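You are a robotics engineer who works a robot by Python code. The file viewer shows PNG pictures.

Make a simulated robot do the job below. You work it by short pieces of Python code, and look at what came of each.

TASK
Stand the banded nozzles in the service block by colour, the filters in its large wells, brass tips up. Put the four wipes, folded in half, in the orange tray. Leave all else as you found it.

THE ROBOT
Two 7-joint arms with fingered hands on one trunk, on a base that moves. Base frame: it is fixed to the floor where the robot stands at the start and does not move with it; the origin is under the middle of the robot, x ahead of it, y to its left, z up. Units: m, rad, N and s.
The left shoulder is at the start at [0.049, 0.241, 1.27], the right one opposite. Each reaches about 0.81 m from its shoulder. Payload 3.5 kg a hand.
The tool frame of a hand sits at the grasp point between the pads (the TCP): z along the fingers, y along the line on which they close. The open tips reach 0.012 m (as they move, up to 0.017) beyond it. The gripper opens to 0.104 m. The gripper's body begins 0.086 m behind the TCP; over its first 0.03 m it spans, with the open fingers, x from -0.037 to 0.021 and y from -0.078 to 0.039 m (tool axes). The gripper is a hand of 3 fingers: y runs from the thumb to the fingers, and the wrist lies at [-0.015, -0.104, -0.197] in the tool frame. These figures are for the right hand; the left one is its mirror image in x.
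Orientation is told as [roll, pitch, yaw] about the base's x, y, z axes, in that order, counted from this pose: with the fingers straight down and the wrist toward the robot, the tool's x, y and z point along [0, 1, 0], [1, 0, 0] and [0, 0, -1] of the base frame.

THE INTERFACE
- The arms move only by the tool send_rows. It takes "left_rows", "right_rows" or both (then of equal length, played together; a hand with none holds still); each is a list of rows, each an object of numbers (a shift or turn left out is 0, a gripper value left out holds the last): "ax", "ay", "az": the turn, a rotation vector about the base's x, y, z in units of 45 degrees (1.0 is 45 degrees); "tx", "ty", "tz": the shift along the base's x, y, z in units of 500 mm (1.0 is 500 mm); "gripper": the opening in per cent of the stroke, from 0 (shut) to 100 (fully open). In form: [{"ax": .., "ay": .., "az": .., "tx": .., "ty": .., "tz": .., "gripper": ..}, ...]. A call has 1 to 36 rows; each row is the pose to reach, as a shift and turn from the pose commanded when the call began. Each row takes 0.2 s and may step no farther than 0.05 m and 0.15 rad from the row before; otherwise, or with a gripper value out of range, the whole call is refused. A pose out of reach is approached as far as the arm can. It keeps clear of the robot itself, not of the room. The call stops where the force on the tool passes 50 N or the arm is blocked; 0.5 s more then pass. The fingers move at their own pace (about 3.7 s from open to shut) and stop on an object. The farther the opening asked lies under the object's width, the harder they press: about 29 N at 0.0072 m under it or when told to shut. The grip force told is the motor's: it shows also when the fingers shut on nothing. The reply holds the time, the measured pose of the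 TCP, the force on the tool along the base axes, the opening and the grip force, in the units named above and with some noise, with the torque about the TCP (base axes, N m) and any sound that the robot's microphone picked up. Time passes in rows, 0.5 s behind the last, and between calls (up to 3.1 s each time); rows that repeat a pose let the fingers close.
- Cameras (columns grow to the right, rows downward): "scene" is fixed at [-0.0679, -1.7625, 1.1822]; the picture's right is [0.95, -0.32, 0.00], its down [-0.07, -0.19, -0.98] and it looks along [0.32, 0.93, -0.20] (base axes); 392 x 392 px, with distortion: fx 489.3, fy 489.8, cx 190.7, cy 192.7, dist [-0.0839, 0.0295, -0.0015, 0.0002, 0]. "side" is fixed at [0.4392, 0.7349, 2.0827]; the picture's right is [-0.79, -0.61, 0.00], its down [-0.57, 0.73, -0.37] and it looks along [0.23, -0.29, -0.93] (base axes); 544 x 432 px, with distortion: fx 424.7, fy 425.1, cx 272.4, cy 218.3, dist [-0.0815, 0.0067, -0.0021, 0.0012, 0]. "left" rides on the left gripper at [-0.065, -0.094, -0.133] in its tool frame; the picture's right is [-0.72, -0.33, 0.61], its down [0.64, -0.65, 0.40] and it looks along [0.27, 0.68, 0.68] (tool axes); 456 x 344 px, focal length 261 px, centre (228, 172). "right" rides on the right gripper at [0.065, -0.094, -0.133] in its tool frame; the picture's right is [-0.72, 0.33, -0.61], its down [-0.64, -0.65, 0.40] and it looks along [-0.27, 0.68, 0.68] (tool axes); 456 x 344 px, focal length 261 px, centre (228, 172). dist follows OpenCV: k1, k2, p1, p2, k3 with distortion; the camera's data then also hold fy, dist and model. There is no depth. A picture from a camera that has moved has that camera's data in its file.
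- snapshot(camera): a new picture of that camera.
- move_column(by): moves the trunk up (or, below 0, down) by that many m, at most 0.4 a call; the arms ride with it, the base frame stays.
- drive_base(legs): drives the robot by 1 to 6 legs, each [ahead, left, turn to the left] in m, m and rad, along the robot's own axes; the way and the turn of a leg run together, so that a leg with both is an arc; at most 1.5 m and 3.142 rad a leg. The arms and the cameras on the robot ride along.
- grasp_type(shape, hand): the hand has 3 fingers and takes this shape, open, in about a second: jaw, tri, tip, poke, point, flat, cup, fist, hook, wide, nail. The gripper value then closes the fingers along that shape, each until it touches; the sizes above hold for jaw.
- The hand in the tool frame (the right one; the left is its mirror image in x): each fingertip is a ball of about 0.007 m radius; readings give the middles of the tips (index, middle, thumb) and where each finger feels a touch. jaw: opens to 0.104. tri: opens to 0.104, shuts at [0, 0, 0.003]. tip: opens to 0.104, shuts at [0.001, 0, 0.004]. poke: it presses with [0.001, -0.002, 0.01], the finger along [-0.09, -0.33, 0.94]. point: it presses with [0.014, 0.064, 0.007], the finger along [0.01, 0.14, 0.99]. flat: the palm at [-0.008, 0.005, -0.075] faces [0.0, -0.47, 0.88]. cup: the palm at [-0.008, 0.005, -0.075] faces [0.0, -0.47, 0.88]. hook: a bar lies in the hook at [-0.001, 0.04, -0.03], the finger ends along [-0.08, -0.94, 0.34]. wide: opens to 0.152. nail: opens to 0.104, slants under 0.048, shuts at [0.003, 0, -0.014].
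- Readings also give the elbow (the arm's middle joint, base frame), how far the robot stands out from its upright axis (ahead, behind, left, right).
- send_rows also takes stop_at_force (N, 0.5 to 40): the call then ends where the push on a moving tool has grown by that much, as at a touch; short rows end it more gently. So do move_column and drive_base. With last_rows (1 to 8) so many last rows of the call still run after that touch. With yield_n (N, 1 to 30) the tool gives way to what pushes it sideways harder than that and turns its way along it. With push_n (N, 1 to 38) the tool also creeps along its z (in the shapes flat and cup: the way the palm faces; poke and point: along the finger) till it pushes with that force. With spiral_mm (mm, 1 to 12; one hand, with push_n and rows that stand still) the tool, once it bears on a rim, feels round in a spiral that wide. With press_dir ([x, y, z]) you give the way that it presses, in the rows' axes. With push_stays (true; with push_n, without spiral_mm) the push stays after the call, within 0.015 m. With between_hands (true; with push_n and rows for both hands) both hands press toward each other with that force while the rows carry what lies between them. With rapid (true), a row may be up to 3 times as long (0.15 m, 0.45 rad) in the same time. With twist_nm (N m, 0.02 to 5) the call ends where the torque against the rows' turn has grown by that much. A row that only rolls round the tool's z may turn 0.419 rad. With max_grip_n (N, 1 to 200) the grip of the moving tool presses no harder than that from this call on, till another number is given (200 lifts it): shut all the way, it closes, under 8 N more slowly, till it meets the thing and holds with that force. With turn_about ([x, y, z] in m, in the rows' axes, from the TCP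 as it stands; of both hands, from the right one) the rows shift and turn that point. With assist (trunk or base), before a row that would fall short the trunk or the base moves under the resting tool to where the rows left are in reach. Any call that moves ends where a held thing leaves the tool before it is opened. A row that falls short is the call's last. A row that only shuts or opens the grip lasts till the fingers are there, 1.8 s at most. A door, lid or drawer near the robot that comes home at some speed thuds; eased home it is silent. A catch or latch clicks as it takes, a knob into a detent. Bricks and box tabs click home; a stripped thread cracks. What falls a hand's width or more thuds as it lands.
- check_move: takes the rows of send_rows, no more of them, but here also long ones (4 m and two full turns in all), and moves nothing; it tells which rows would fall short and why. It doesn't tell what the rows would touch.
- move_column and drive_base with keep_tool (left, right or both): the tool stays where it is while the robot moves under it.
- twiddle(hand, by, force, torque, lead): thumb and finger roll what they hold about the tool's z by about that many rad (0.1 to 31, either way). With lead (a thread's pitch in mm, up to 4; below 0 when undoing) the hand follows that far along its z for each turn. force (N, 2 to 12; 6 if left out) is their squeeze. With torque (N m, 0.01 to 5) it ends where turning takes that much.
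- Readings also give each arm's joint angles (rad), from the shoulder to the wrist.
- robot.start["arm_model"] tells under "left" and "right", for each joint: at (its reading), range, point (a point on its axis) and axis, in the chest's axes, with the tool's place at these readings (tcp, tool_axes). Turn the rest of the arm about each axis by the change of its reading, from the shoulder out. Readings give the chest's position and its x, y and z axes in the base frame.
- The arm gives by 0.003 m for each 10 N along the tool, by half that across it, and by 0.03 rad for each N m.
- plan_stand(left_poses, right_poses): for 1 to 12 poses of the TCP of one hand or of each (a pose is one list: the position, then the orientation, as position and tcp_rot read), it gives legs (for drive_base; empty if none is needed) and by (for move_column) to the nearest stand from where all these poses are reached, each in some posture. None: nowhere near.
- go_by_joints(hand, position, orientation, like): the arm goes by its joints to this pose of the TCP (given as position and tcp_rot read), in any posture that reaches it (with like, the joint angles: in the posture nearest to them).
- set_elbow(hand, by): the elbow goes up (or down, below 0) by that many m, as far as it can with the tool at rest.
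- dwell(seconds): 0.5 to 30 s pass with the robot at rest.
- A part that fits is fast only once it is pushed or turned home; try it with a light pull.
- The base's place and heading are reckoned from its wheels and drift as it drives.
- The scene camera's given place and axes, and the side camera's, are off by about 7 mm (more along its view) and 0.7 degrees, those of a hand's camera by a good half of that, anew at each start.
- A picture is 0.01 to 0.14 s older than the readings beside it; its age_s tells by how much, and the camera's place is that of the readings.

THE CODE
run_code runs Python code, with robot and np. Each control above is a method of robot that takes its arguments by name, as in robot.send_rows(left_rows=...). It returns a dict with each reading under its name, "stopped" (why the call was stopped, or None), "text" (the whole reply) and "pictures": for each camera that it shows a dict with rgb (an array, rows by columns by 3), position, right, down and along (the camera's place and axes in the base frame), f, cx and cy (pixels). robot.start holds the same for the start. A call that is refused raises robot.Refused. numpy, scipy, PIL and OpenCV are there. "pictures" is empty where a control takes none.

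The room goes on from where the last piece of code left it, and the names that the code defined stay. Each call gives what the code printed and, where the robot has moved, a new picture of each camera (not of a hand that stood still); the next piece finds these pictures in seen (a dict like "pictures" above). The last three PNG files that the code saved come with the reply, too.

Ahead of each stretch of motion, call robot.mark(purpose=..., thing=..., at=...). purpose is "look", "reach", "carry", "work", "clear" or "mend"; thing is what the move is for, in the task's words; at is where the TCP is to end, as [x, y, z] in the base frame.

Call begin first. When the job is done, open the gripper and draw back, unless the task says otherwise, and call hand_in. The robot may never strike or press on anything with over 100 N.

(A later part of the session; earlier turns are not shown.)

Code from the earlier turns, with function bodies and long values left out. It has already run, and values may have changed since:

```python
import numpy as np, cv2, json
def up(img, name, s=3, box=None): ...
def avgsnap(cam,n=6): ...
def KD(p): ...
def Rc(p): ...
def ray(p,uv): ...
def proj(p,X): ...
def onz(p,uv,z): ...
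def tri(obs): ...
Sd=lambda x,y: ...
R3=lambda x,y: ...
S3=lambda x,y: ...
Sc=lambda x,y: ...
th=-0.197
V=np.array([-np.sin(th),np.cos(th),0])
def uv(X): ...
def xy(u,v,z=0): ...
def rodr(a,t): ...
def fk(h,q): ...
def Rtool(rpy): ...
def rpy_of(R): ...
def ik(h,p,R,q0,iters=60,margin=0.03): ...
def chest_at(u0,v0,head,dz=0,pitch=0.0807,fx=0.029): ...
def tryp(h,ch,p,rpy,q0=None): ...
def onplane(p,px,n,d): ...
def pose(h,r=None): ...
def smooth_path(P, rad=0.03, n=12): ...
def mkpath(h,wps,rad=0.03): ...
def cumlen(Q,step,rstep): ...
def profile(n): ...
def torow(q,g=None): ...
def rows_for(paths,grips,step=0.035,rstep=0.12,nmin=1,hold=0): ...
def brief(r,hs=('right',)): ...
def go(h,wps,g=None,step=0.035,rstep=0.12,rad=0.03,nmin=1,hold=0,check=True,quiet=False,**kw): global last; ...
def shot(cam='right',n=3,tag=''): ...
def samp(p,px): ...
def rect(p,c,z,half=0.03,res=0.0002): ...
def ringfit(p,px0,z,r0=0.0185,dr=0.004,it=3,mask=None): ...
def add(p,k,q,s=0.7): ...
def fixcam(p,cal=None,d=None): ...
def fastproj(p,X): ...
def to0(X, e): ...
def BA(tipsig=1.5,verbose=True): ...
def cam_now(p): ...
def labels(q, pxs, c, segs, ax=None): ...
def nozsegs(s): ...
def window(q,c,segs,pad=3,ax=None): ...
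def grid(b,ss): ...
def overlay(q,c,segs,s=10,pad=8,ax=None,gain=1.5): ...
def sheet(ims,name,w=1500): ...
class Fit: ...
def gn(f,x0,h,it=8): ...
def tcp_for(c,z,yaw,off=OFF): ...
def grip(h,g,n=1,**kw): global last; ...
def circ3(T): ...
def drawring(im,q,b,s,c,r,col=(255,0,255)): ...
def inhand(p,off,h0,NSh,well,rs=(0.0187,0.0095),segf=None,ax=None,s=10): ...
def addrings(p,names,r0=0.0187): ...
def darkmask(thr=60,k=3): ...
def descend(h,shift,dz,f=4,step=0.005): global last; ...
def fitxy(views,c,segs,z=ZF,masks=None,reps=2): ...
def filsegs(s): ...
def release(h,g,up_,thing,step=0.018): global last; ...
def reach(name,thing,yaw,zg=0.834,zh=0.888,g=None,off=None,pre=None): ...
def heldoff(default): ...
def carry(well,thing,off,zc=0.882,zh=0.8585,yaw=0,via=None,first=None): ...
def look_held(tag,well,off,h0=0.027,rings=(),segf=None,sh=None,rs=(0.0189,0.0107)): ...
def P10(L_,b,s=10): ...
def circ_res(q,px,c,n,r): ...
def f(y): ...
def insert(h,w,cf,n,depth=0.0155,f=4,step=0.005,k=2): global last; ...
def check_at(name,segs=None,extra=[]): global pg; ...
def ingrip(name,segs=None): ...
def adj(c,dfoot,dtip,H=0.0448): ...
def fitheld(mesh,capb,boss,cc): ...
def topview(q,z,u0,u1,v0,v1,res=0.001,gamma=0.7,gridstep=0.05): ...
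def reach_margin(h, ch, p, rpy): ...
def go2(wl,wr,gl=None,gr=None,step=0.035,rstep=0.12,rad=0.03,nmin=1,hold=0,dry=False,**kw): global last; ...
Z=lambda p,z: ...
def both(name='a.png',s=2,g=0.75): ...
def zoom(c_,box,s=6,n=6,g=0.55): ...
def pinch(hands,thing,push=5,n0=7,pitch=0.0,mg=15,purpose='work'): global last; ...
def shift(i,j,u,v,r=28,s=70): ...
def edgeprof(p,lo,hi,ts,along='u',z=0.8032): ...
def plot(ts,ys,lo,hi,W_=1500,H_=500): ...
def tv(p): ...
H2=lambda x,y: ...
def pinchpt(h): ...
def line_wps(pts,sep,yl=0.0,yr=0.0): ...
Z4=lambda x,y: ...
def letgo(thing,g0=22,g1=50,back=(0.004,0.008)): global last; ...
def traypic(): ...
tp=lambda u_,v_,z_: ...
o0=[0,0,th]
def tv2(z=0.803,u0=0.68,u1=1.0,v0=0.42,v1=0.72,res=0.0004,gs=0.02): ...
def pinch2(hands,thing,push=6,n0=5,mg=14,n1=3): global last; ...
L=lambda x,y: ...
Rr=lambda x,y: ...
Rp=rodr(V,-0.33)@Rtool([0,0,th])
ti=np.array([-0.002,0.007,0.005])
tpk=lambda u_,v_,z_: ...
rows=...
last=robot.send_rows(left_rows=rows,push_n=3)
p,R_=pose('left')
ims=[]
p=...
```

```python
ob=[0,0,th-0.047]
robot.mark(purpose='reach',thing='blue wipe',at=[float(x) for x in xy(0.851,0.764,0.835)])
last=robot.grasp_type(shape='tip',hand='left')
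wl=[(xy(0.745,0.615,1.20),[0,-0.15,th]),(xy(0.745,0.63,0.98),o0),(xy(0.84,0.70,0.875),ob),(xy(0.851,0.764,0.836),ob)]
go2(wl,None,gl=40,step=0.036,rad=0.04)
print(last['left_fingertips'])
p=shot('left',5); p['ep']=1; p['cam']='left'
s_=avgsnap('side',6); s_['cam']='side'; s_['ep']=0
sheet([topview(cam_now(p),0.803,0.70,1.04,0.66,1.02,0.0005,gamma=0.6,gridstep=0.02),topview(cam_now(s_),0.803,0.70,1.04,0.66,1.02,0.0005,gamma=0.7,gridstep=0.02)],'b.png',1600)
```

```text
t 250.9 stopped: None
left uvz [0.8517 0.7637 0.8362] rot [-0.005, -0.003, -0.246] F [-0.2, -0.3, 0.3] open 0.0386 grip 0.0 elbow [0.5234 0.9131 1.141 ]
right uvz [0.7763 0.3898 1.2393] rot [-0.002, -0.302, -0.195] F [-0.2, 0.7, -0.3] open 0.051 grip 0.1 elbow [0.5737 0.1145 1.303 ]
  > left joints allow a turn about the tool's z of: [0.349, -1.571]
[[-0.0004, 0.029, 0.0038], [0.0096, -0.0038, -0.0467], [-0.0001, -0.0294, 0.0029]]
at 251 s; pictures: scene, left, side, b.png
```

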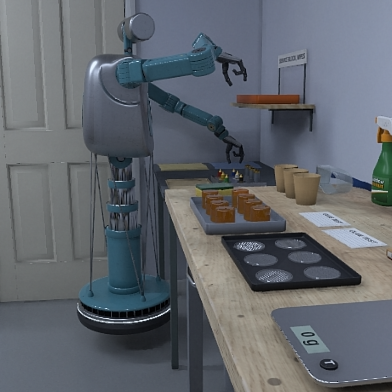

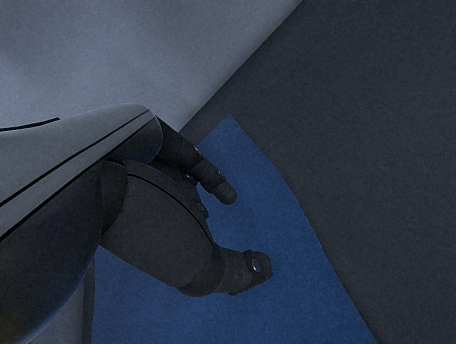

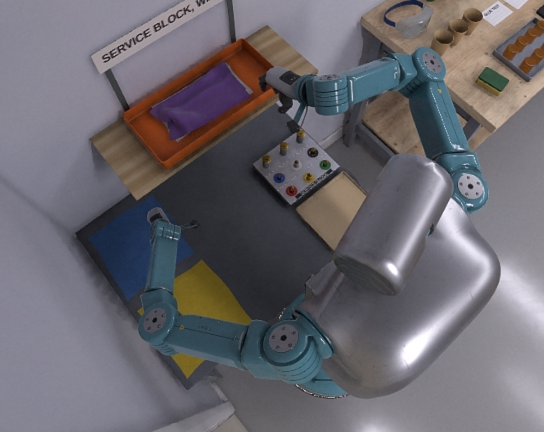

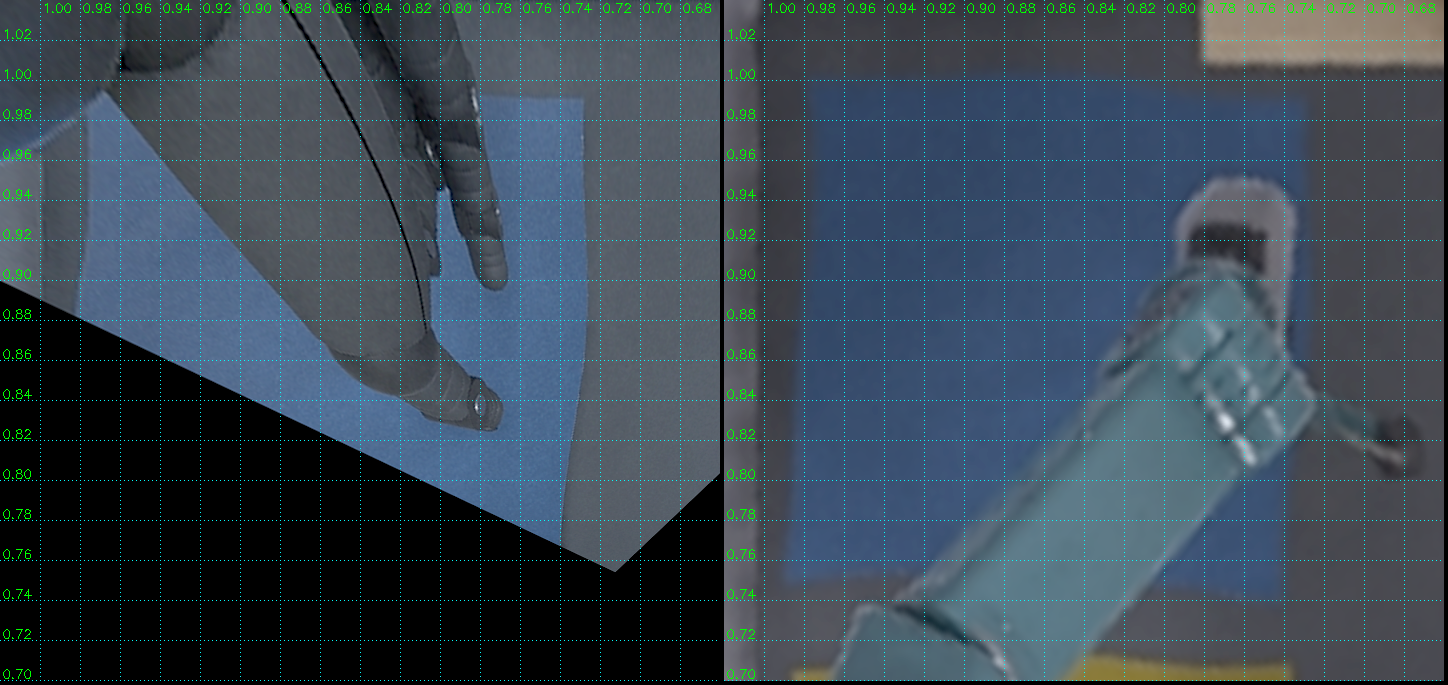

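```python
def press(hands,thing,push=8,n=6):
    global last,TQ
    T0={h:np.array(last[h+'_ft_torque']) for h in hands};F0={h:np.array(last[h+'_wrist_force']) for h in hands}
    last=robot.send_rows(**{h+'_rows':[torow(np.zeros(6))]*n for h in hands},push_n=push)
    TQ={}
    for h in hands:
        TQ[h]=float((np.array(last[h+'_ft_torque'])-T0[h])@V)
        print(h,uv(last[h+'_position']),last[h+'_tcp_rot'],'dF',np.round(np.array(last[h+'_wrist_force'])-F0[h],1),'tqV',round(TQ[h],3),last.get(h+'_touch'),last[h+'_fingertips'])
def shut(hands,thing,push=7,mg=14,k=0.04,n=4):
    global last
    robot.mark(purpose='work',thing=thing,at=list(map(float,pose(hands[-1])[0])))
    rows={h+'_rows':[torow(np.r_[0,0,0,float(np.clip(k*TQ[h],-0.012,0.012))*V],0.0)]*n for h in hands}
    last=robot.send_rows(**rows,push_n=push,max_grip_n=mg); brief(last,hands)
    for h in hands:
        T=np.array(last[h+'_fingertips']);print(h,T[0],T[2],round(np.linalg.norm(T[0]-T[2]),4))
    sheet([zoom(h,(190,130,350,280) if h=='left' else (110,130,270,280),s=6) for h in hands],'a.png',2000)
robot.mark(purpose='reach',thing='blue wipe',at=[float(x) for x in xy(0.852,0.757,0.812)])
go2([(xy(0.852,0.757,0.826),ob),(xy(0.852,0.757,0.816),ob)],None,step=0.01,rad=0.004)
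press(('left',),'blue wipe')
if abs(TQ['left'])<0.16:
    shut(('left',),'blue wipe')
```

```text
t 252.0 stopped: None
left uvz [0.8519 0.7572 0.8157] rot [0.005, -0.003, -0.248] F [0.1, 0.2, 0.2] open 0.0386 grip 0.0 elbow [0.5259 0.9004 1.129 ]
right uvz [0.7762 0.3898 1.2393] rot [-0.002, -0.302, -0.195] F [-0.2, 0.7, -0.4] open 0.051 grip 0.2 elbow [0.5737 0.1145 1.303 ]
  > left joints allow a turn about the tool's z of: [0.175, -1.396]
left [0.8525 0.7566 0.8122] [0.005, -0.005, -0.248] dF [0.2 1.  7.2] tqV 0.406 None [[-0.0001, 0.0278, 0.003], [0.0096, -0.0038, -0.0467], [0.0009, -0.0302, 0.003]]
at 254 s; pictures: scene, left, side
```

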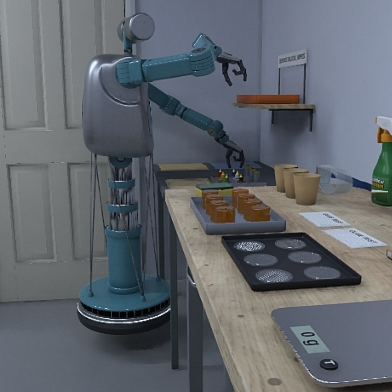

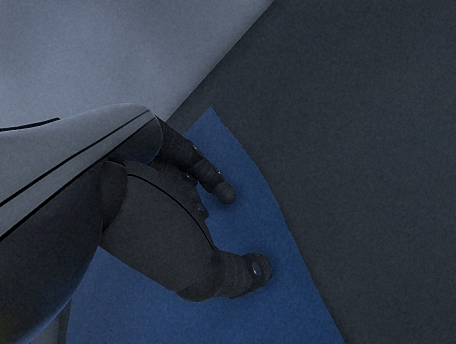

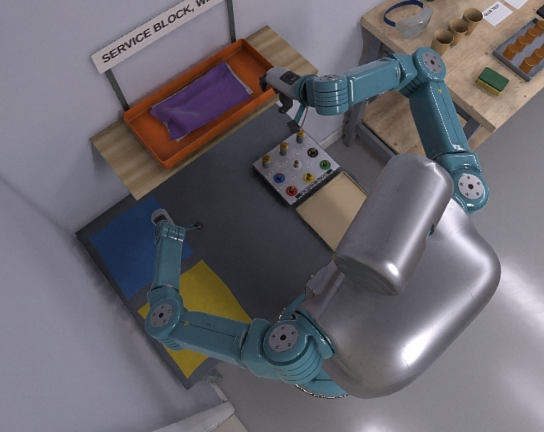

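```python
print(last['left_ft_torque'],last['left_wrist_force'])
last=robot.send_rows(left_rows=[torow(np.r_[0,0,0,0.016*V])]*4,push_n=8)
print(uv(last['left_position']),last['left_tcp_rot'],last['left_wrist_force'],last.get('left_mean force'),last['left_ft_torque'],np.array(last['left_ft_torque'])@V,last.get('left_touch'),last['left_fingertips'])
sheet([zoom('left',(190,150,320,310),s=6)],'a.png',2000)
```

```text
[0.09, 0.41, -0.06] [0.3, 1.2, 7.4]
[0.8518 0.7562 0.8116] [0.004, 0.012, -0.248] [-2.0, 0.6, 8.7] [-2.53, 0.58, 7.46] [0.06, 0.2, 0.0] 0.20787532941629555 None [[-0.0009, 0.0168, 0.0031], [0.0095, -0.0041, -0.0525], [-0.0007, -0.0232, 0.0022]]
at 255 s; pictures: scene, left, side, a.png
```

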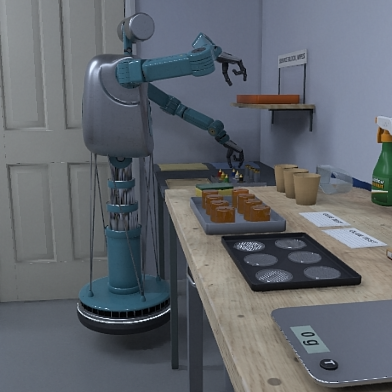

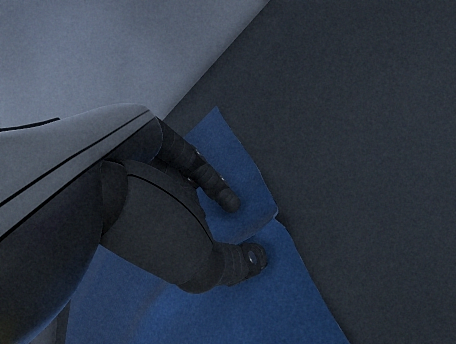

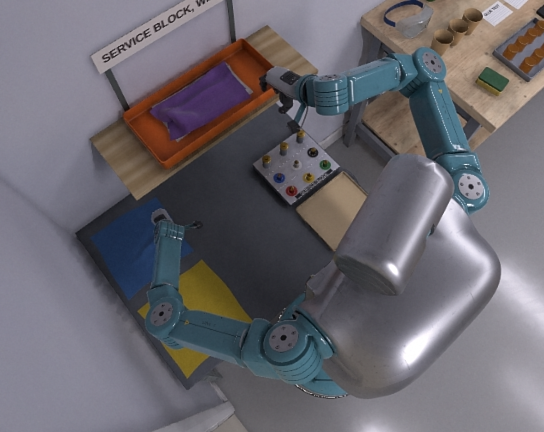

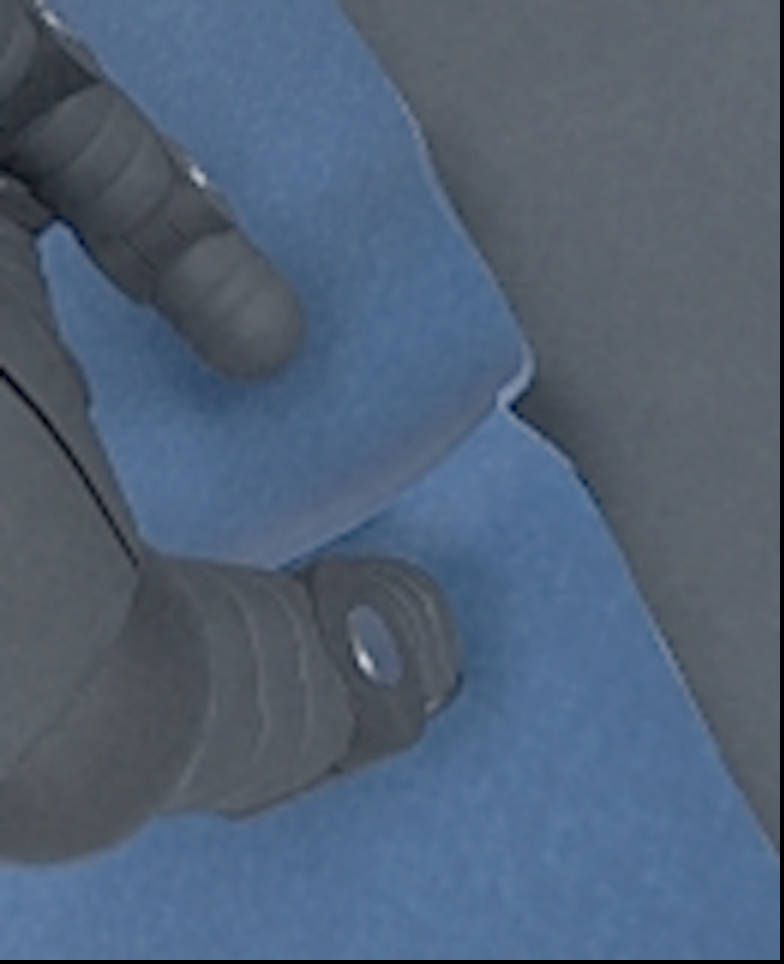

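```python
TQ={'left':0.0}
shut(('left',),'blue wipe',push=6)
```

```text
t 256.5 stopped: None
left uvz [0.853  0.7567 0.8113] rot [0.0, 0.012, -0.248] F [1.4, 0.0, 6.3] open 0.0101 grip 13.7 elbow [0.5279 0.8956 1.128 ]
  > left_mean force: [1.24, -0.1, 5.05]
  > right_mean force: [0.16, 0.84, -0.63]
  > left joints allow a turn about the tool's z of: [0.175, -1.396]
left [-0.0016  0.0054  0.002 ] [-0.0012 -0.0056  0.0003] 0.0111
at 257 s; pictures: scene, left, side, a.png
```

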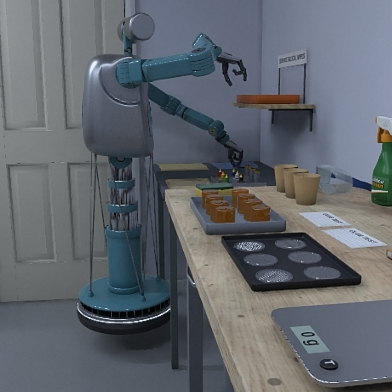

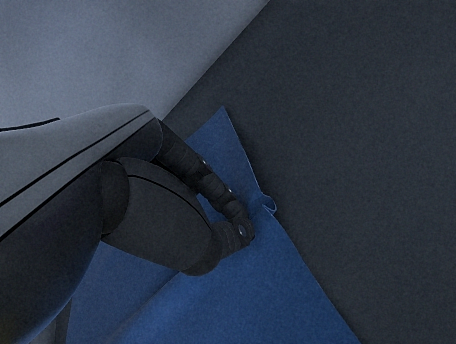

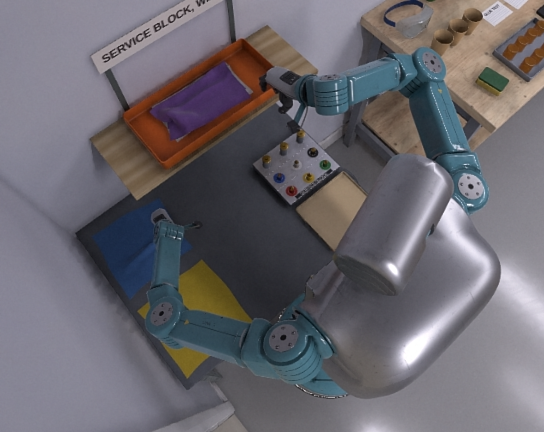

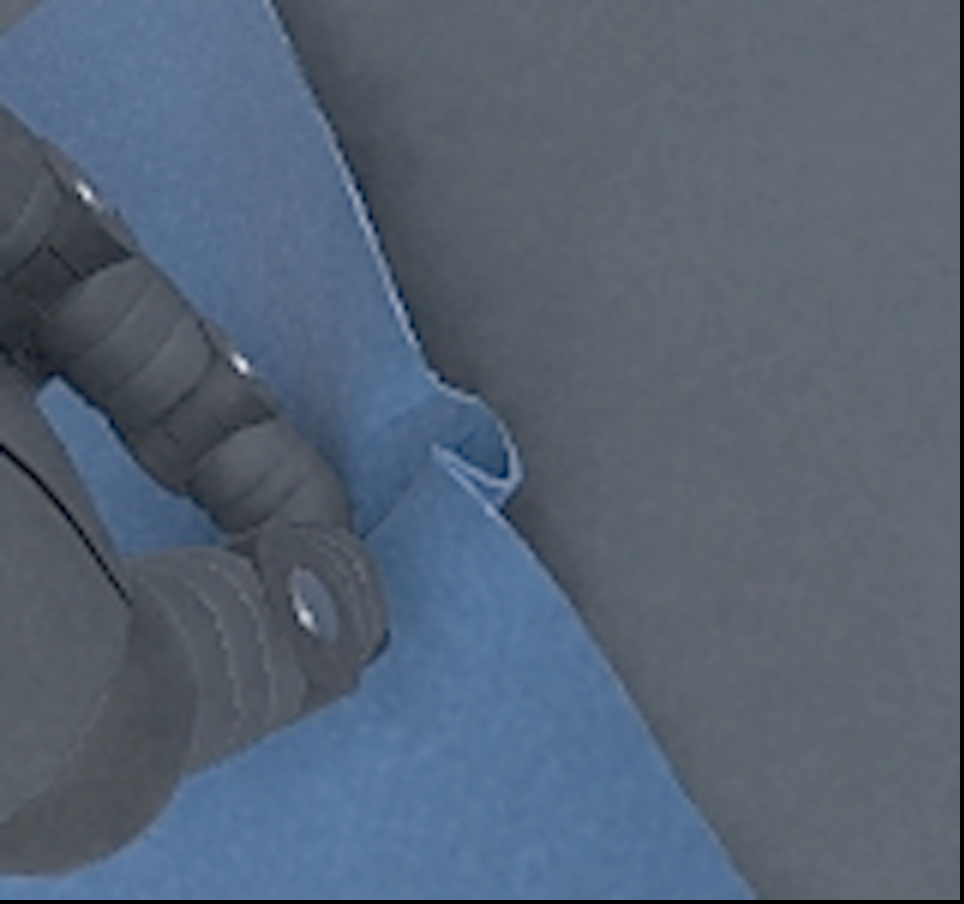

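```python
robot.mark(purpose='carry',thing='blue wipe',at=[float(x) for x in xy(0.828,0.487,0.812)])
N=16
s=[(1-np.cos(np.pi*i/N))/2*0.35+0.65*i/N for i in range(1,N+1)]
rows=[torow(np.r_[xy(-0.025*min(1,t*1.6),-0.27*t,0),0,0,0]) for t in s]
c=robot.check_move(left_rows=rows);print(c['text'])
assert 'fall short' not in c['text']
last=robot.send_rows(left_rows=rows,push_n=7); brief(last,('left',))
T=np.array(last['left_fingertips']);print(T[0],T[2],np.linalg.norm(T[0]-T[2]))
p=shot('left',5); p['ep']=1; p['cam']='left'
s_=avgsnap('side',6); s_['cam']='side'; s_['ep']=0
sheet([topview(cam_now(p),0.803,0.68,1.02,0.40,0.84,0.0006,gamma=0.6,gridstep=0.02),topview(cam_now(s_),0.803,0.68,1.02,0.40,0.84,0.0006,gamma=0.7,gridstep=0.02)],'b.png',1600)
```

```text
every row is in reach
left fingertips at the last pose, as now bent (base frame): [[0.911, 0.312, 0.805], [0.907, 0.325, 0.866], [0.901, 0.316, 0.807]]
t 260.1 stopped: None
left uvz [0.8274 0.4892 0.8108] rot [0.007, 0.016, -0.244] F [1.7, 4.4, 6.2] open 0.0078 grip 14.3 elbow [0.5529 0.7089 1.096 ]
  > left joints allow a turn about the tool's z of: [0.698, -0.524]
[-0.0025  0.0054  0.0019] [ 0.0015 -0.0039  0.0002] 0.01026547612144707
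at 260 s; pictures: scene, left, side, b.png
```

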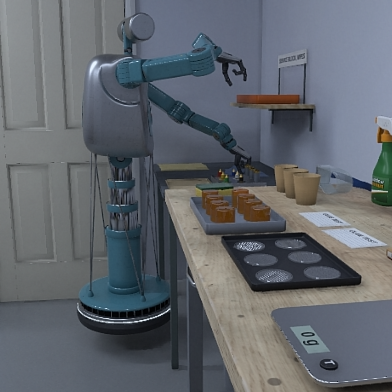

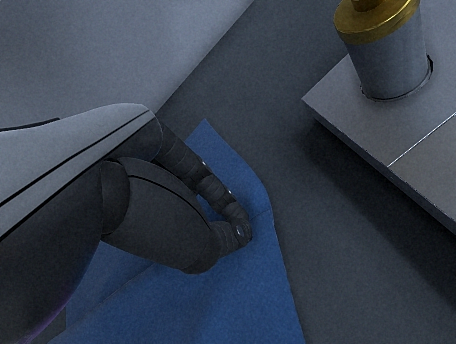

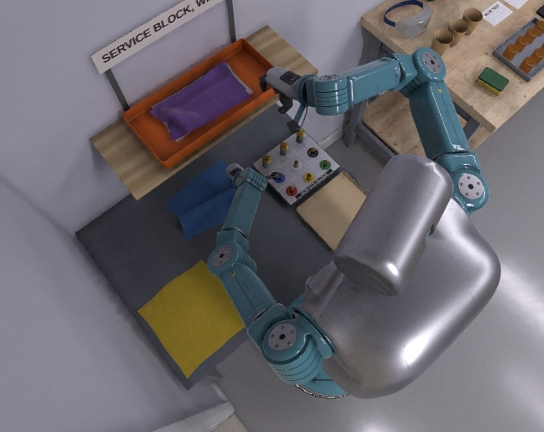

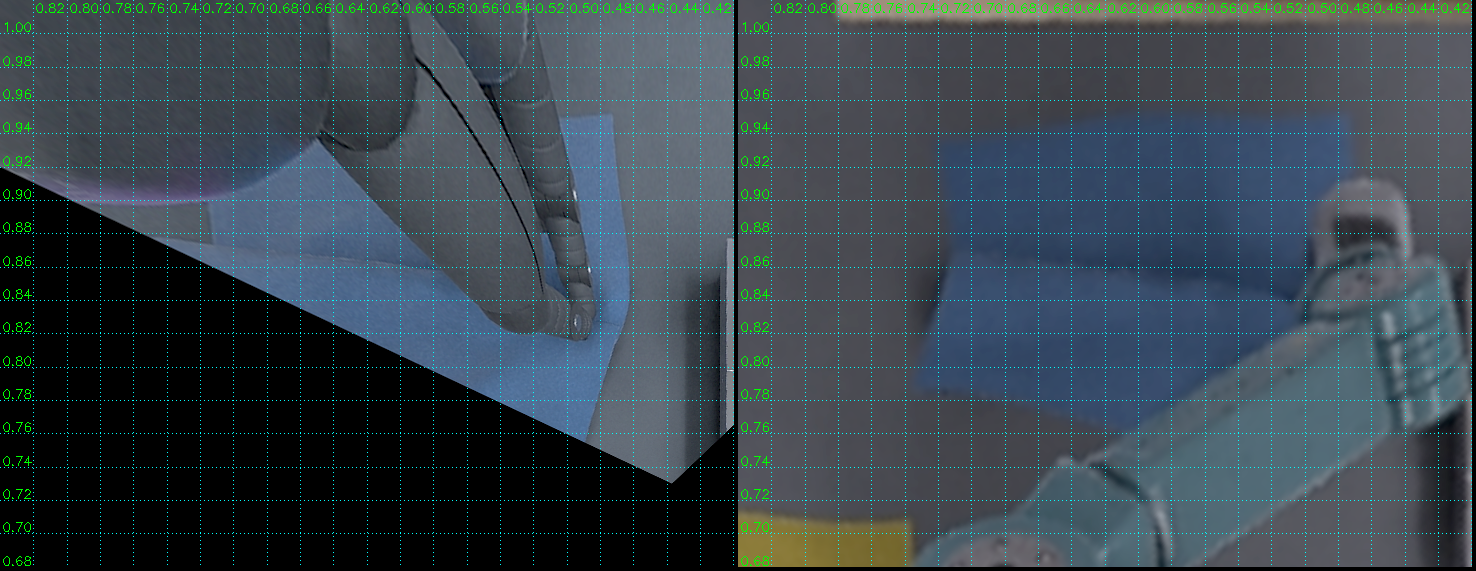

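```python
sheet([zoom('side',(155,145,255,250),s=9,n=10,g=0.6),zoom('right',(0,100,230,344),s=4,n=6,g=0.55)],'a.png',2000)
sheet([zoom('left',(0,200,200,344),s=5,n=6,g=0.55),zoom('scene',(190,140,280,190),s=10,n=10,g=0.7)],'b.png',2000)
```

```text
at 260 s; pictures: a.png, b.png
```

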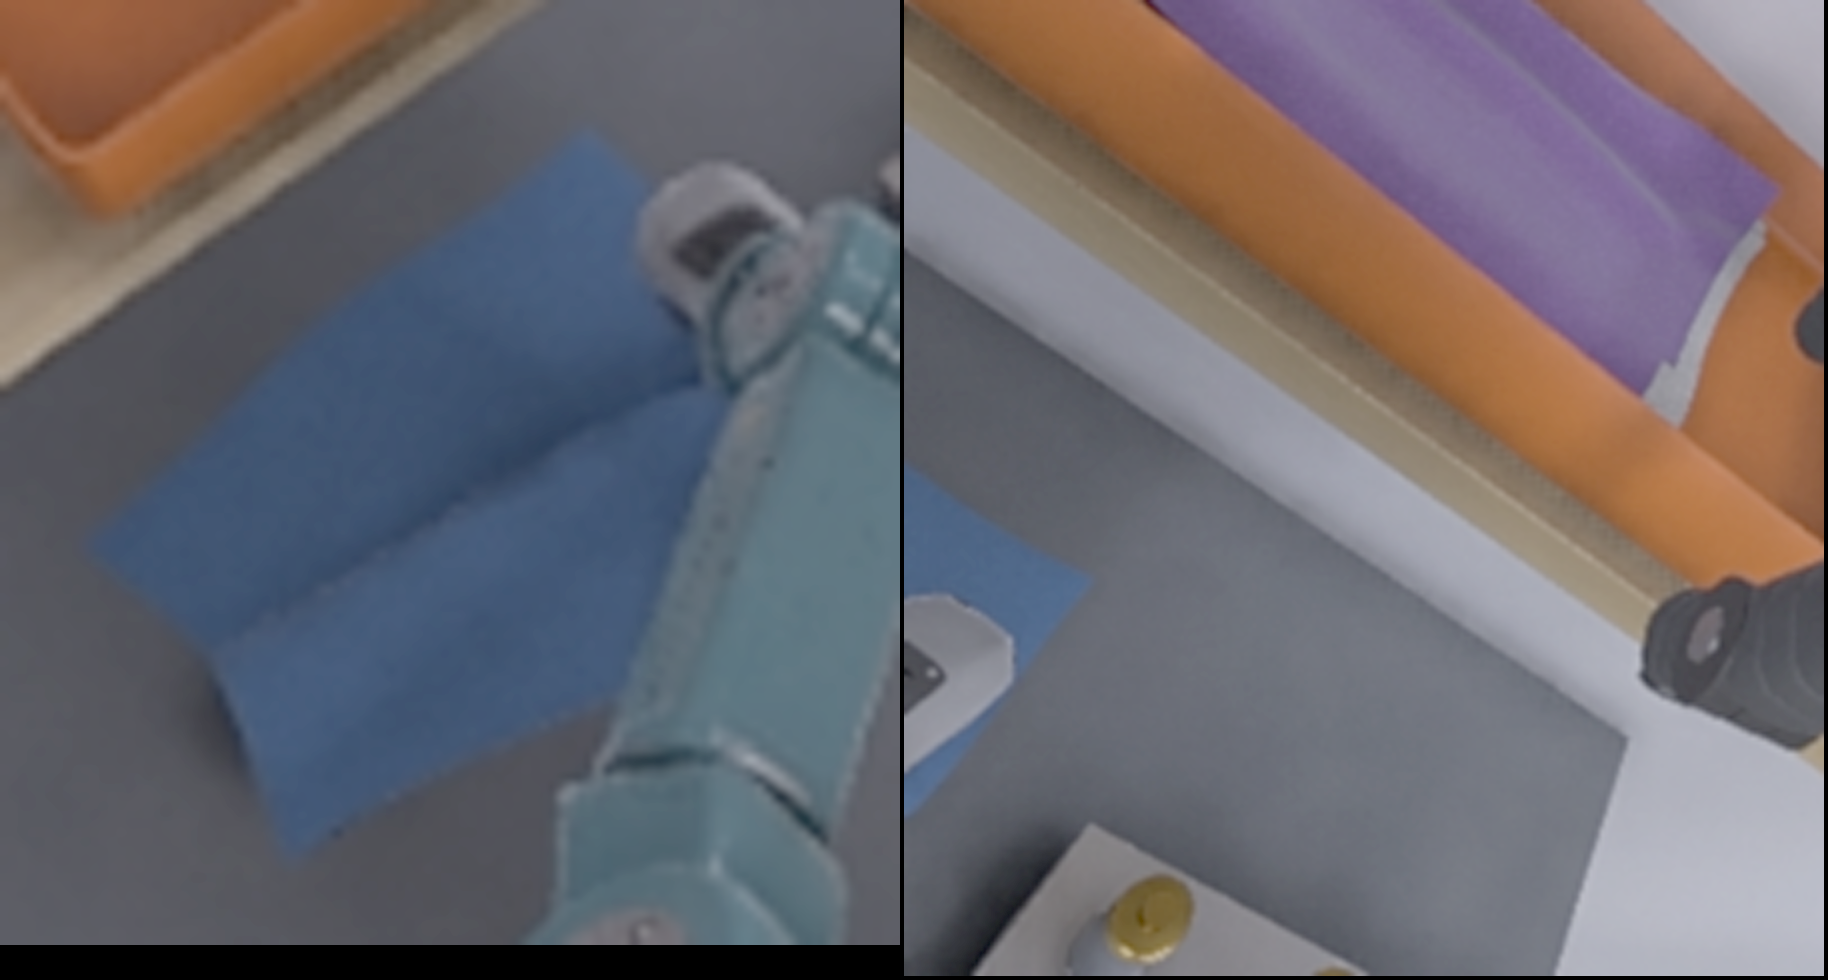

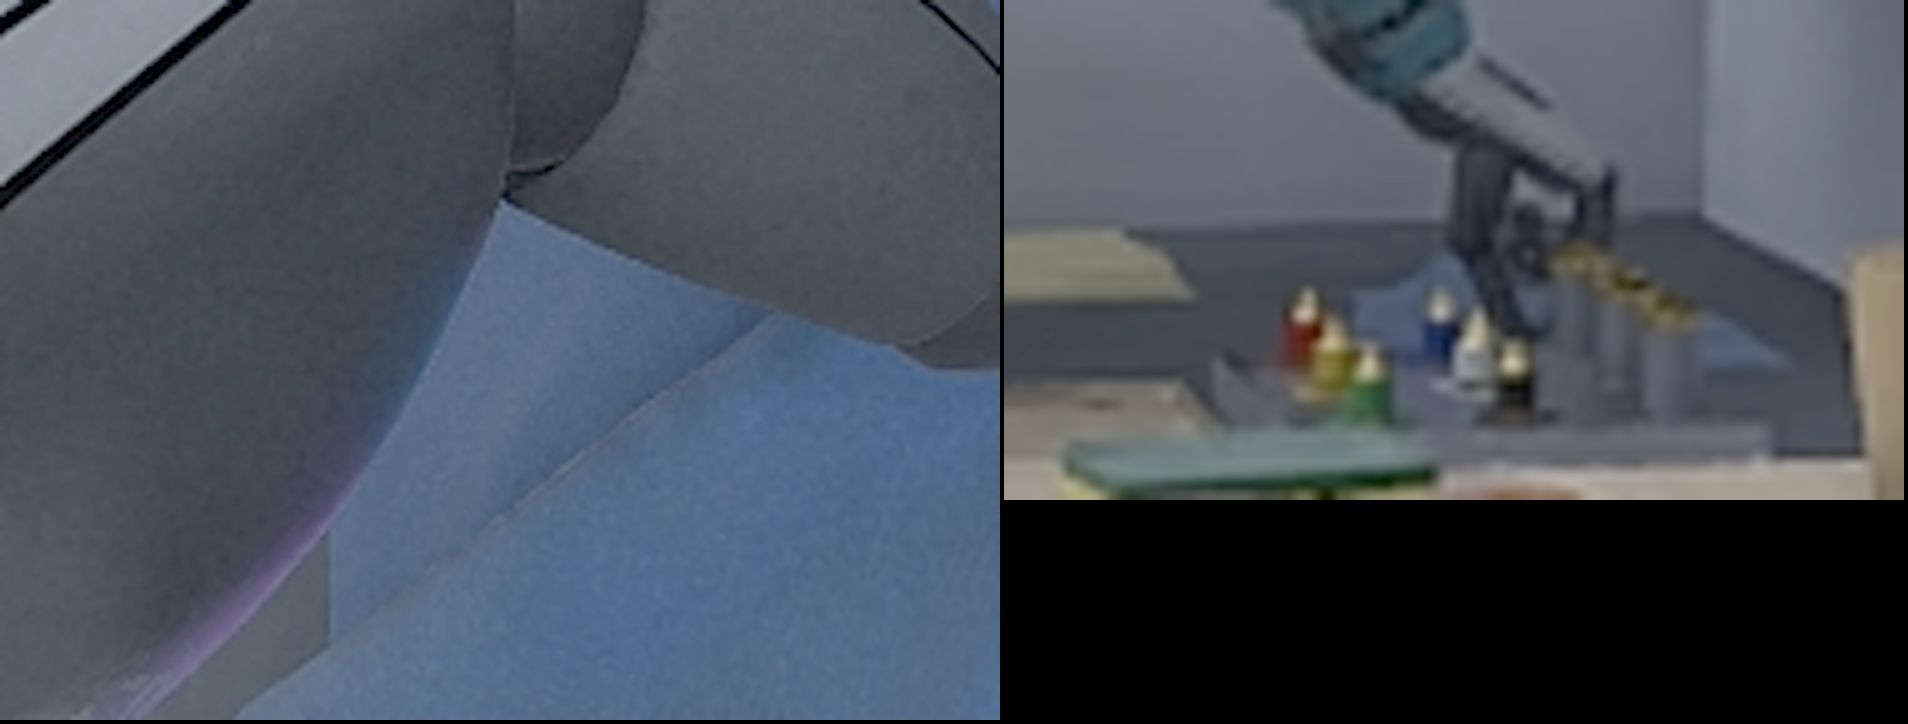

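```python
robot.mark(purpose='mend',thing='blue wipe',at=[float(x) for x in xy(0.797,0.70,0.814)])
pl=uv(pose('left')[0])
wl=[(xy(pl[0],pl[1],0.856),ob),(xy(0.797,0.69,0.856),o0),(xy(0.797,0.70,0.819),o0)]
wr=[(xy(0.745,0.40,1.2),[0,-0.15,th]),(xy(0.745,0.43,0.99),o0),(xy(0.822,0.472,0.87),o0)]
go2(wl,wr,gl=10,gr=38,step=0.034,rad=0.025)
both()
tv2(u0=0.68,v0=0.44,v1=0.76)
```

```text
t 263.3 stopped: None
left uvz [0.7965 0.6977 0.8165] rot [-0.007, -0.002, -0.195] F [0.5, 0.0, 0.6] open 0.0084 grip 0.0 elbow [0.5032 0.9019 1.101 ]
right uvz [0.8222 0.472  0.8696] rot [0.002, 0.003, -0.199] F [-0.2, 0.0, 0.4] open 0.0406 grip 0.1 elbow [0.5806 0.223  1.137 ]
  > left joints allow a turn about the tool's z of: [0.524, -1.745]
  > right joints allow a turn about the tool's z of: [1.047, -0.873]
at 263 s; pictures: scene, right, left, side, a.png, b.png
```

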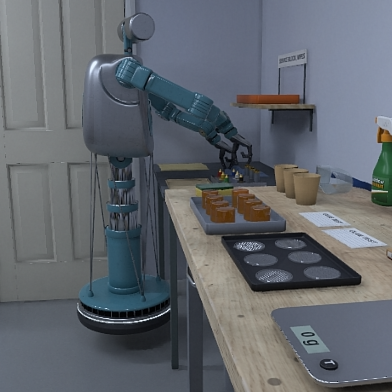

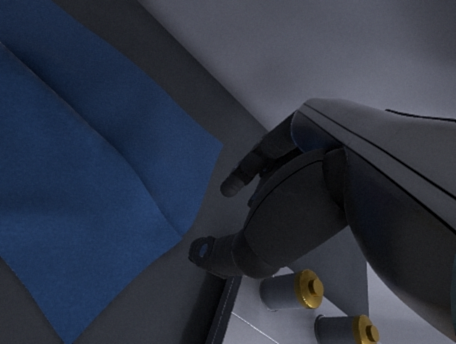

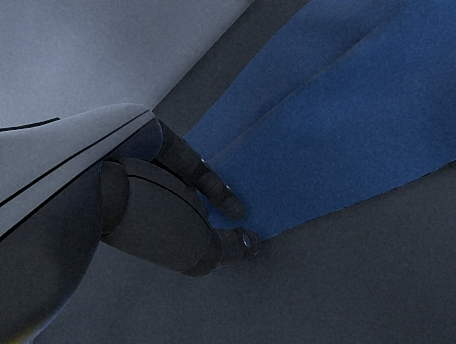

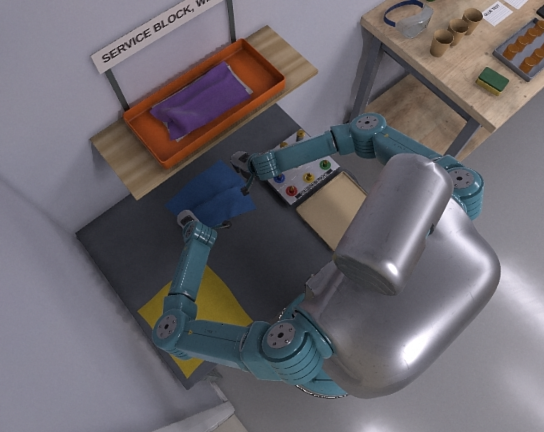

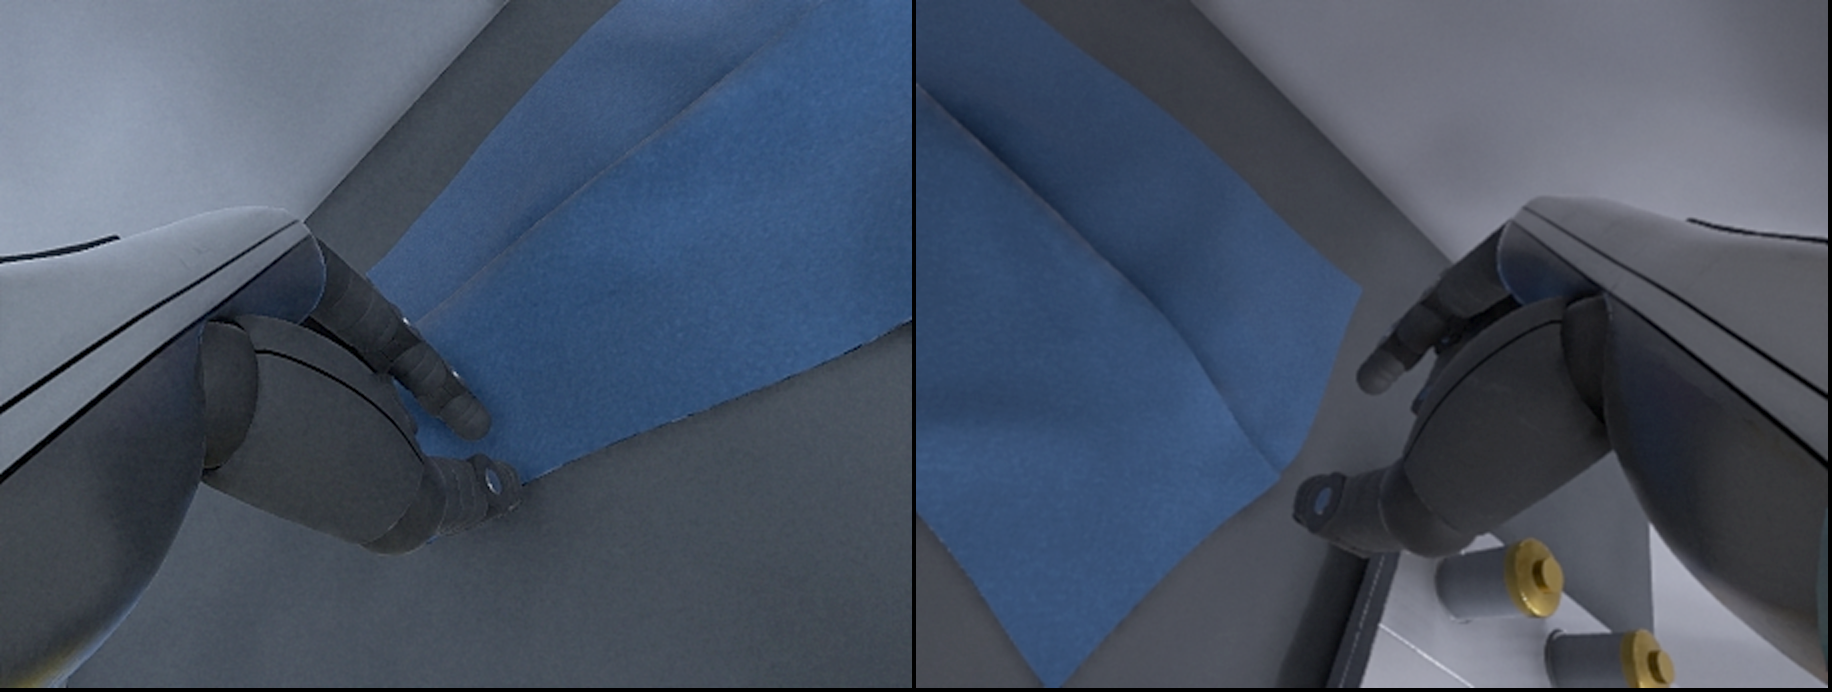

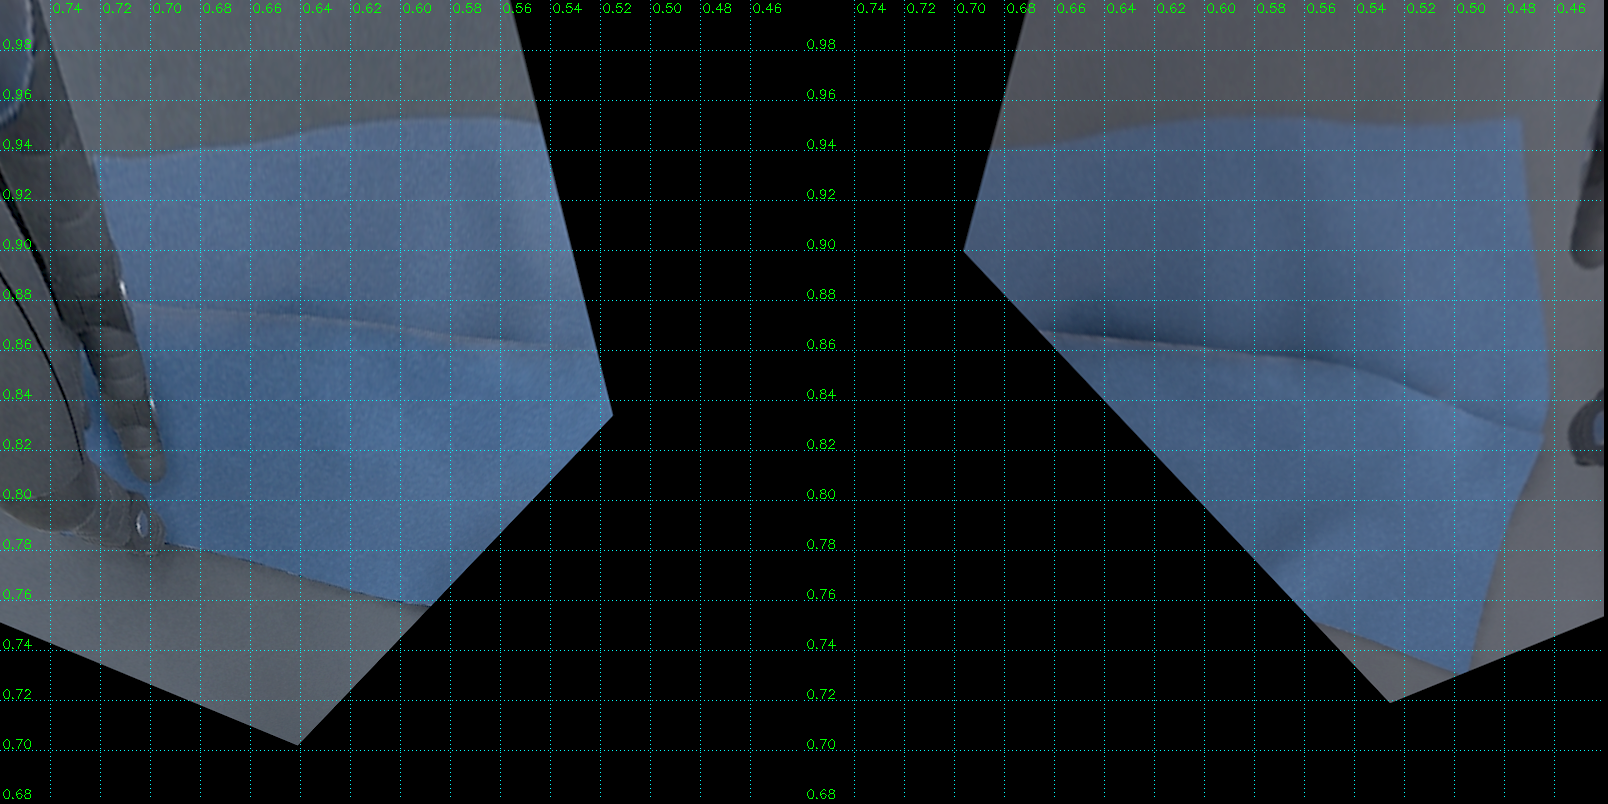

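```python
robot.mark(purpose='mend',thing='blue wipe',at=[float(x) for x in xy(0.73,0.678,0.812)])
c0=np.array([0.825,0.487]);r0=np.array([0.800,0.698])-c0
rows=[torow(np.r_[xy(0.003,0,0),0.012*V])]*3
for i in range(1,8):
    a=0.335*i/7
    r_=np.array([np.cos(a)*r0[0]-np.sin(a)*r0[1],np.sin(a)*r0[0]+np.cos(a)*r0[1]])+c0-np.array([0.797,0.698])
    rows.append(torow(np.r_[xy(r_[0],r_[1],0),(0.012+0.002*i)*V]))
last=robot.send_rows(left_rows=rows,push_n=7); brief(last,('left',))
both()
tv2(u0=0.66,v0=0.44,v1=0.76)
```

```text
t 265.8 stopped: None
left uvz [0.7342 0.6783 0.8124] rot [-0.003, 0.017, -0.194] F [3.0, 1.2, 6.0] open 0.0099 grip 0.1 elbow [0.4793 0.9145 1.087 ]
  > left_touch: [[-0.004, 0.0121, 0.0116], -, -]
  > left joints allow a turn about the tool's z of: [0.873, -1.222]
at 266 s; pictures: scene, left, side, a.png, b.png
```

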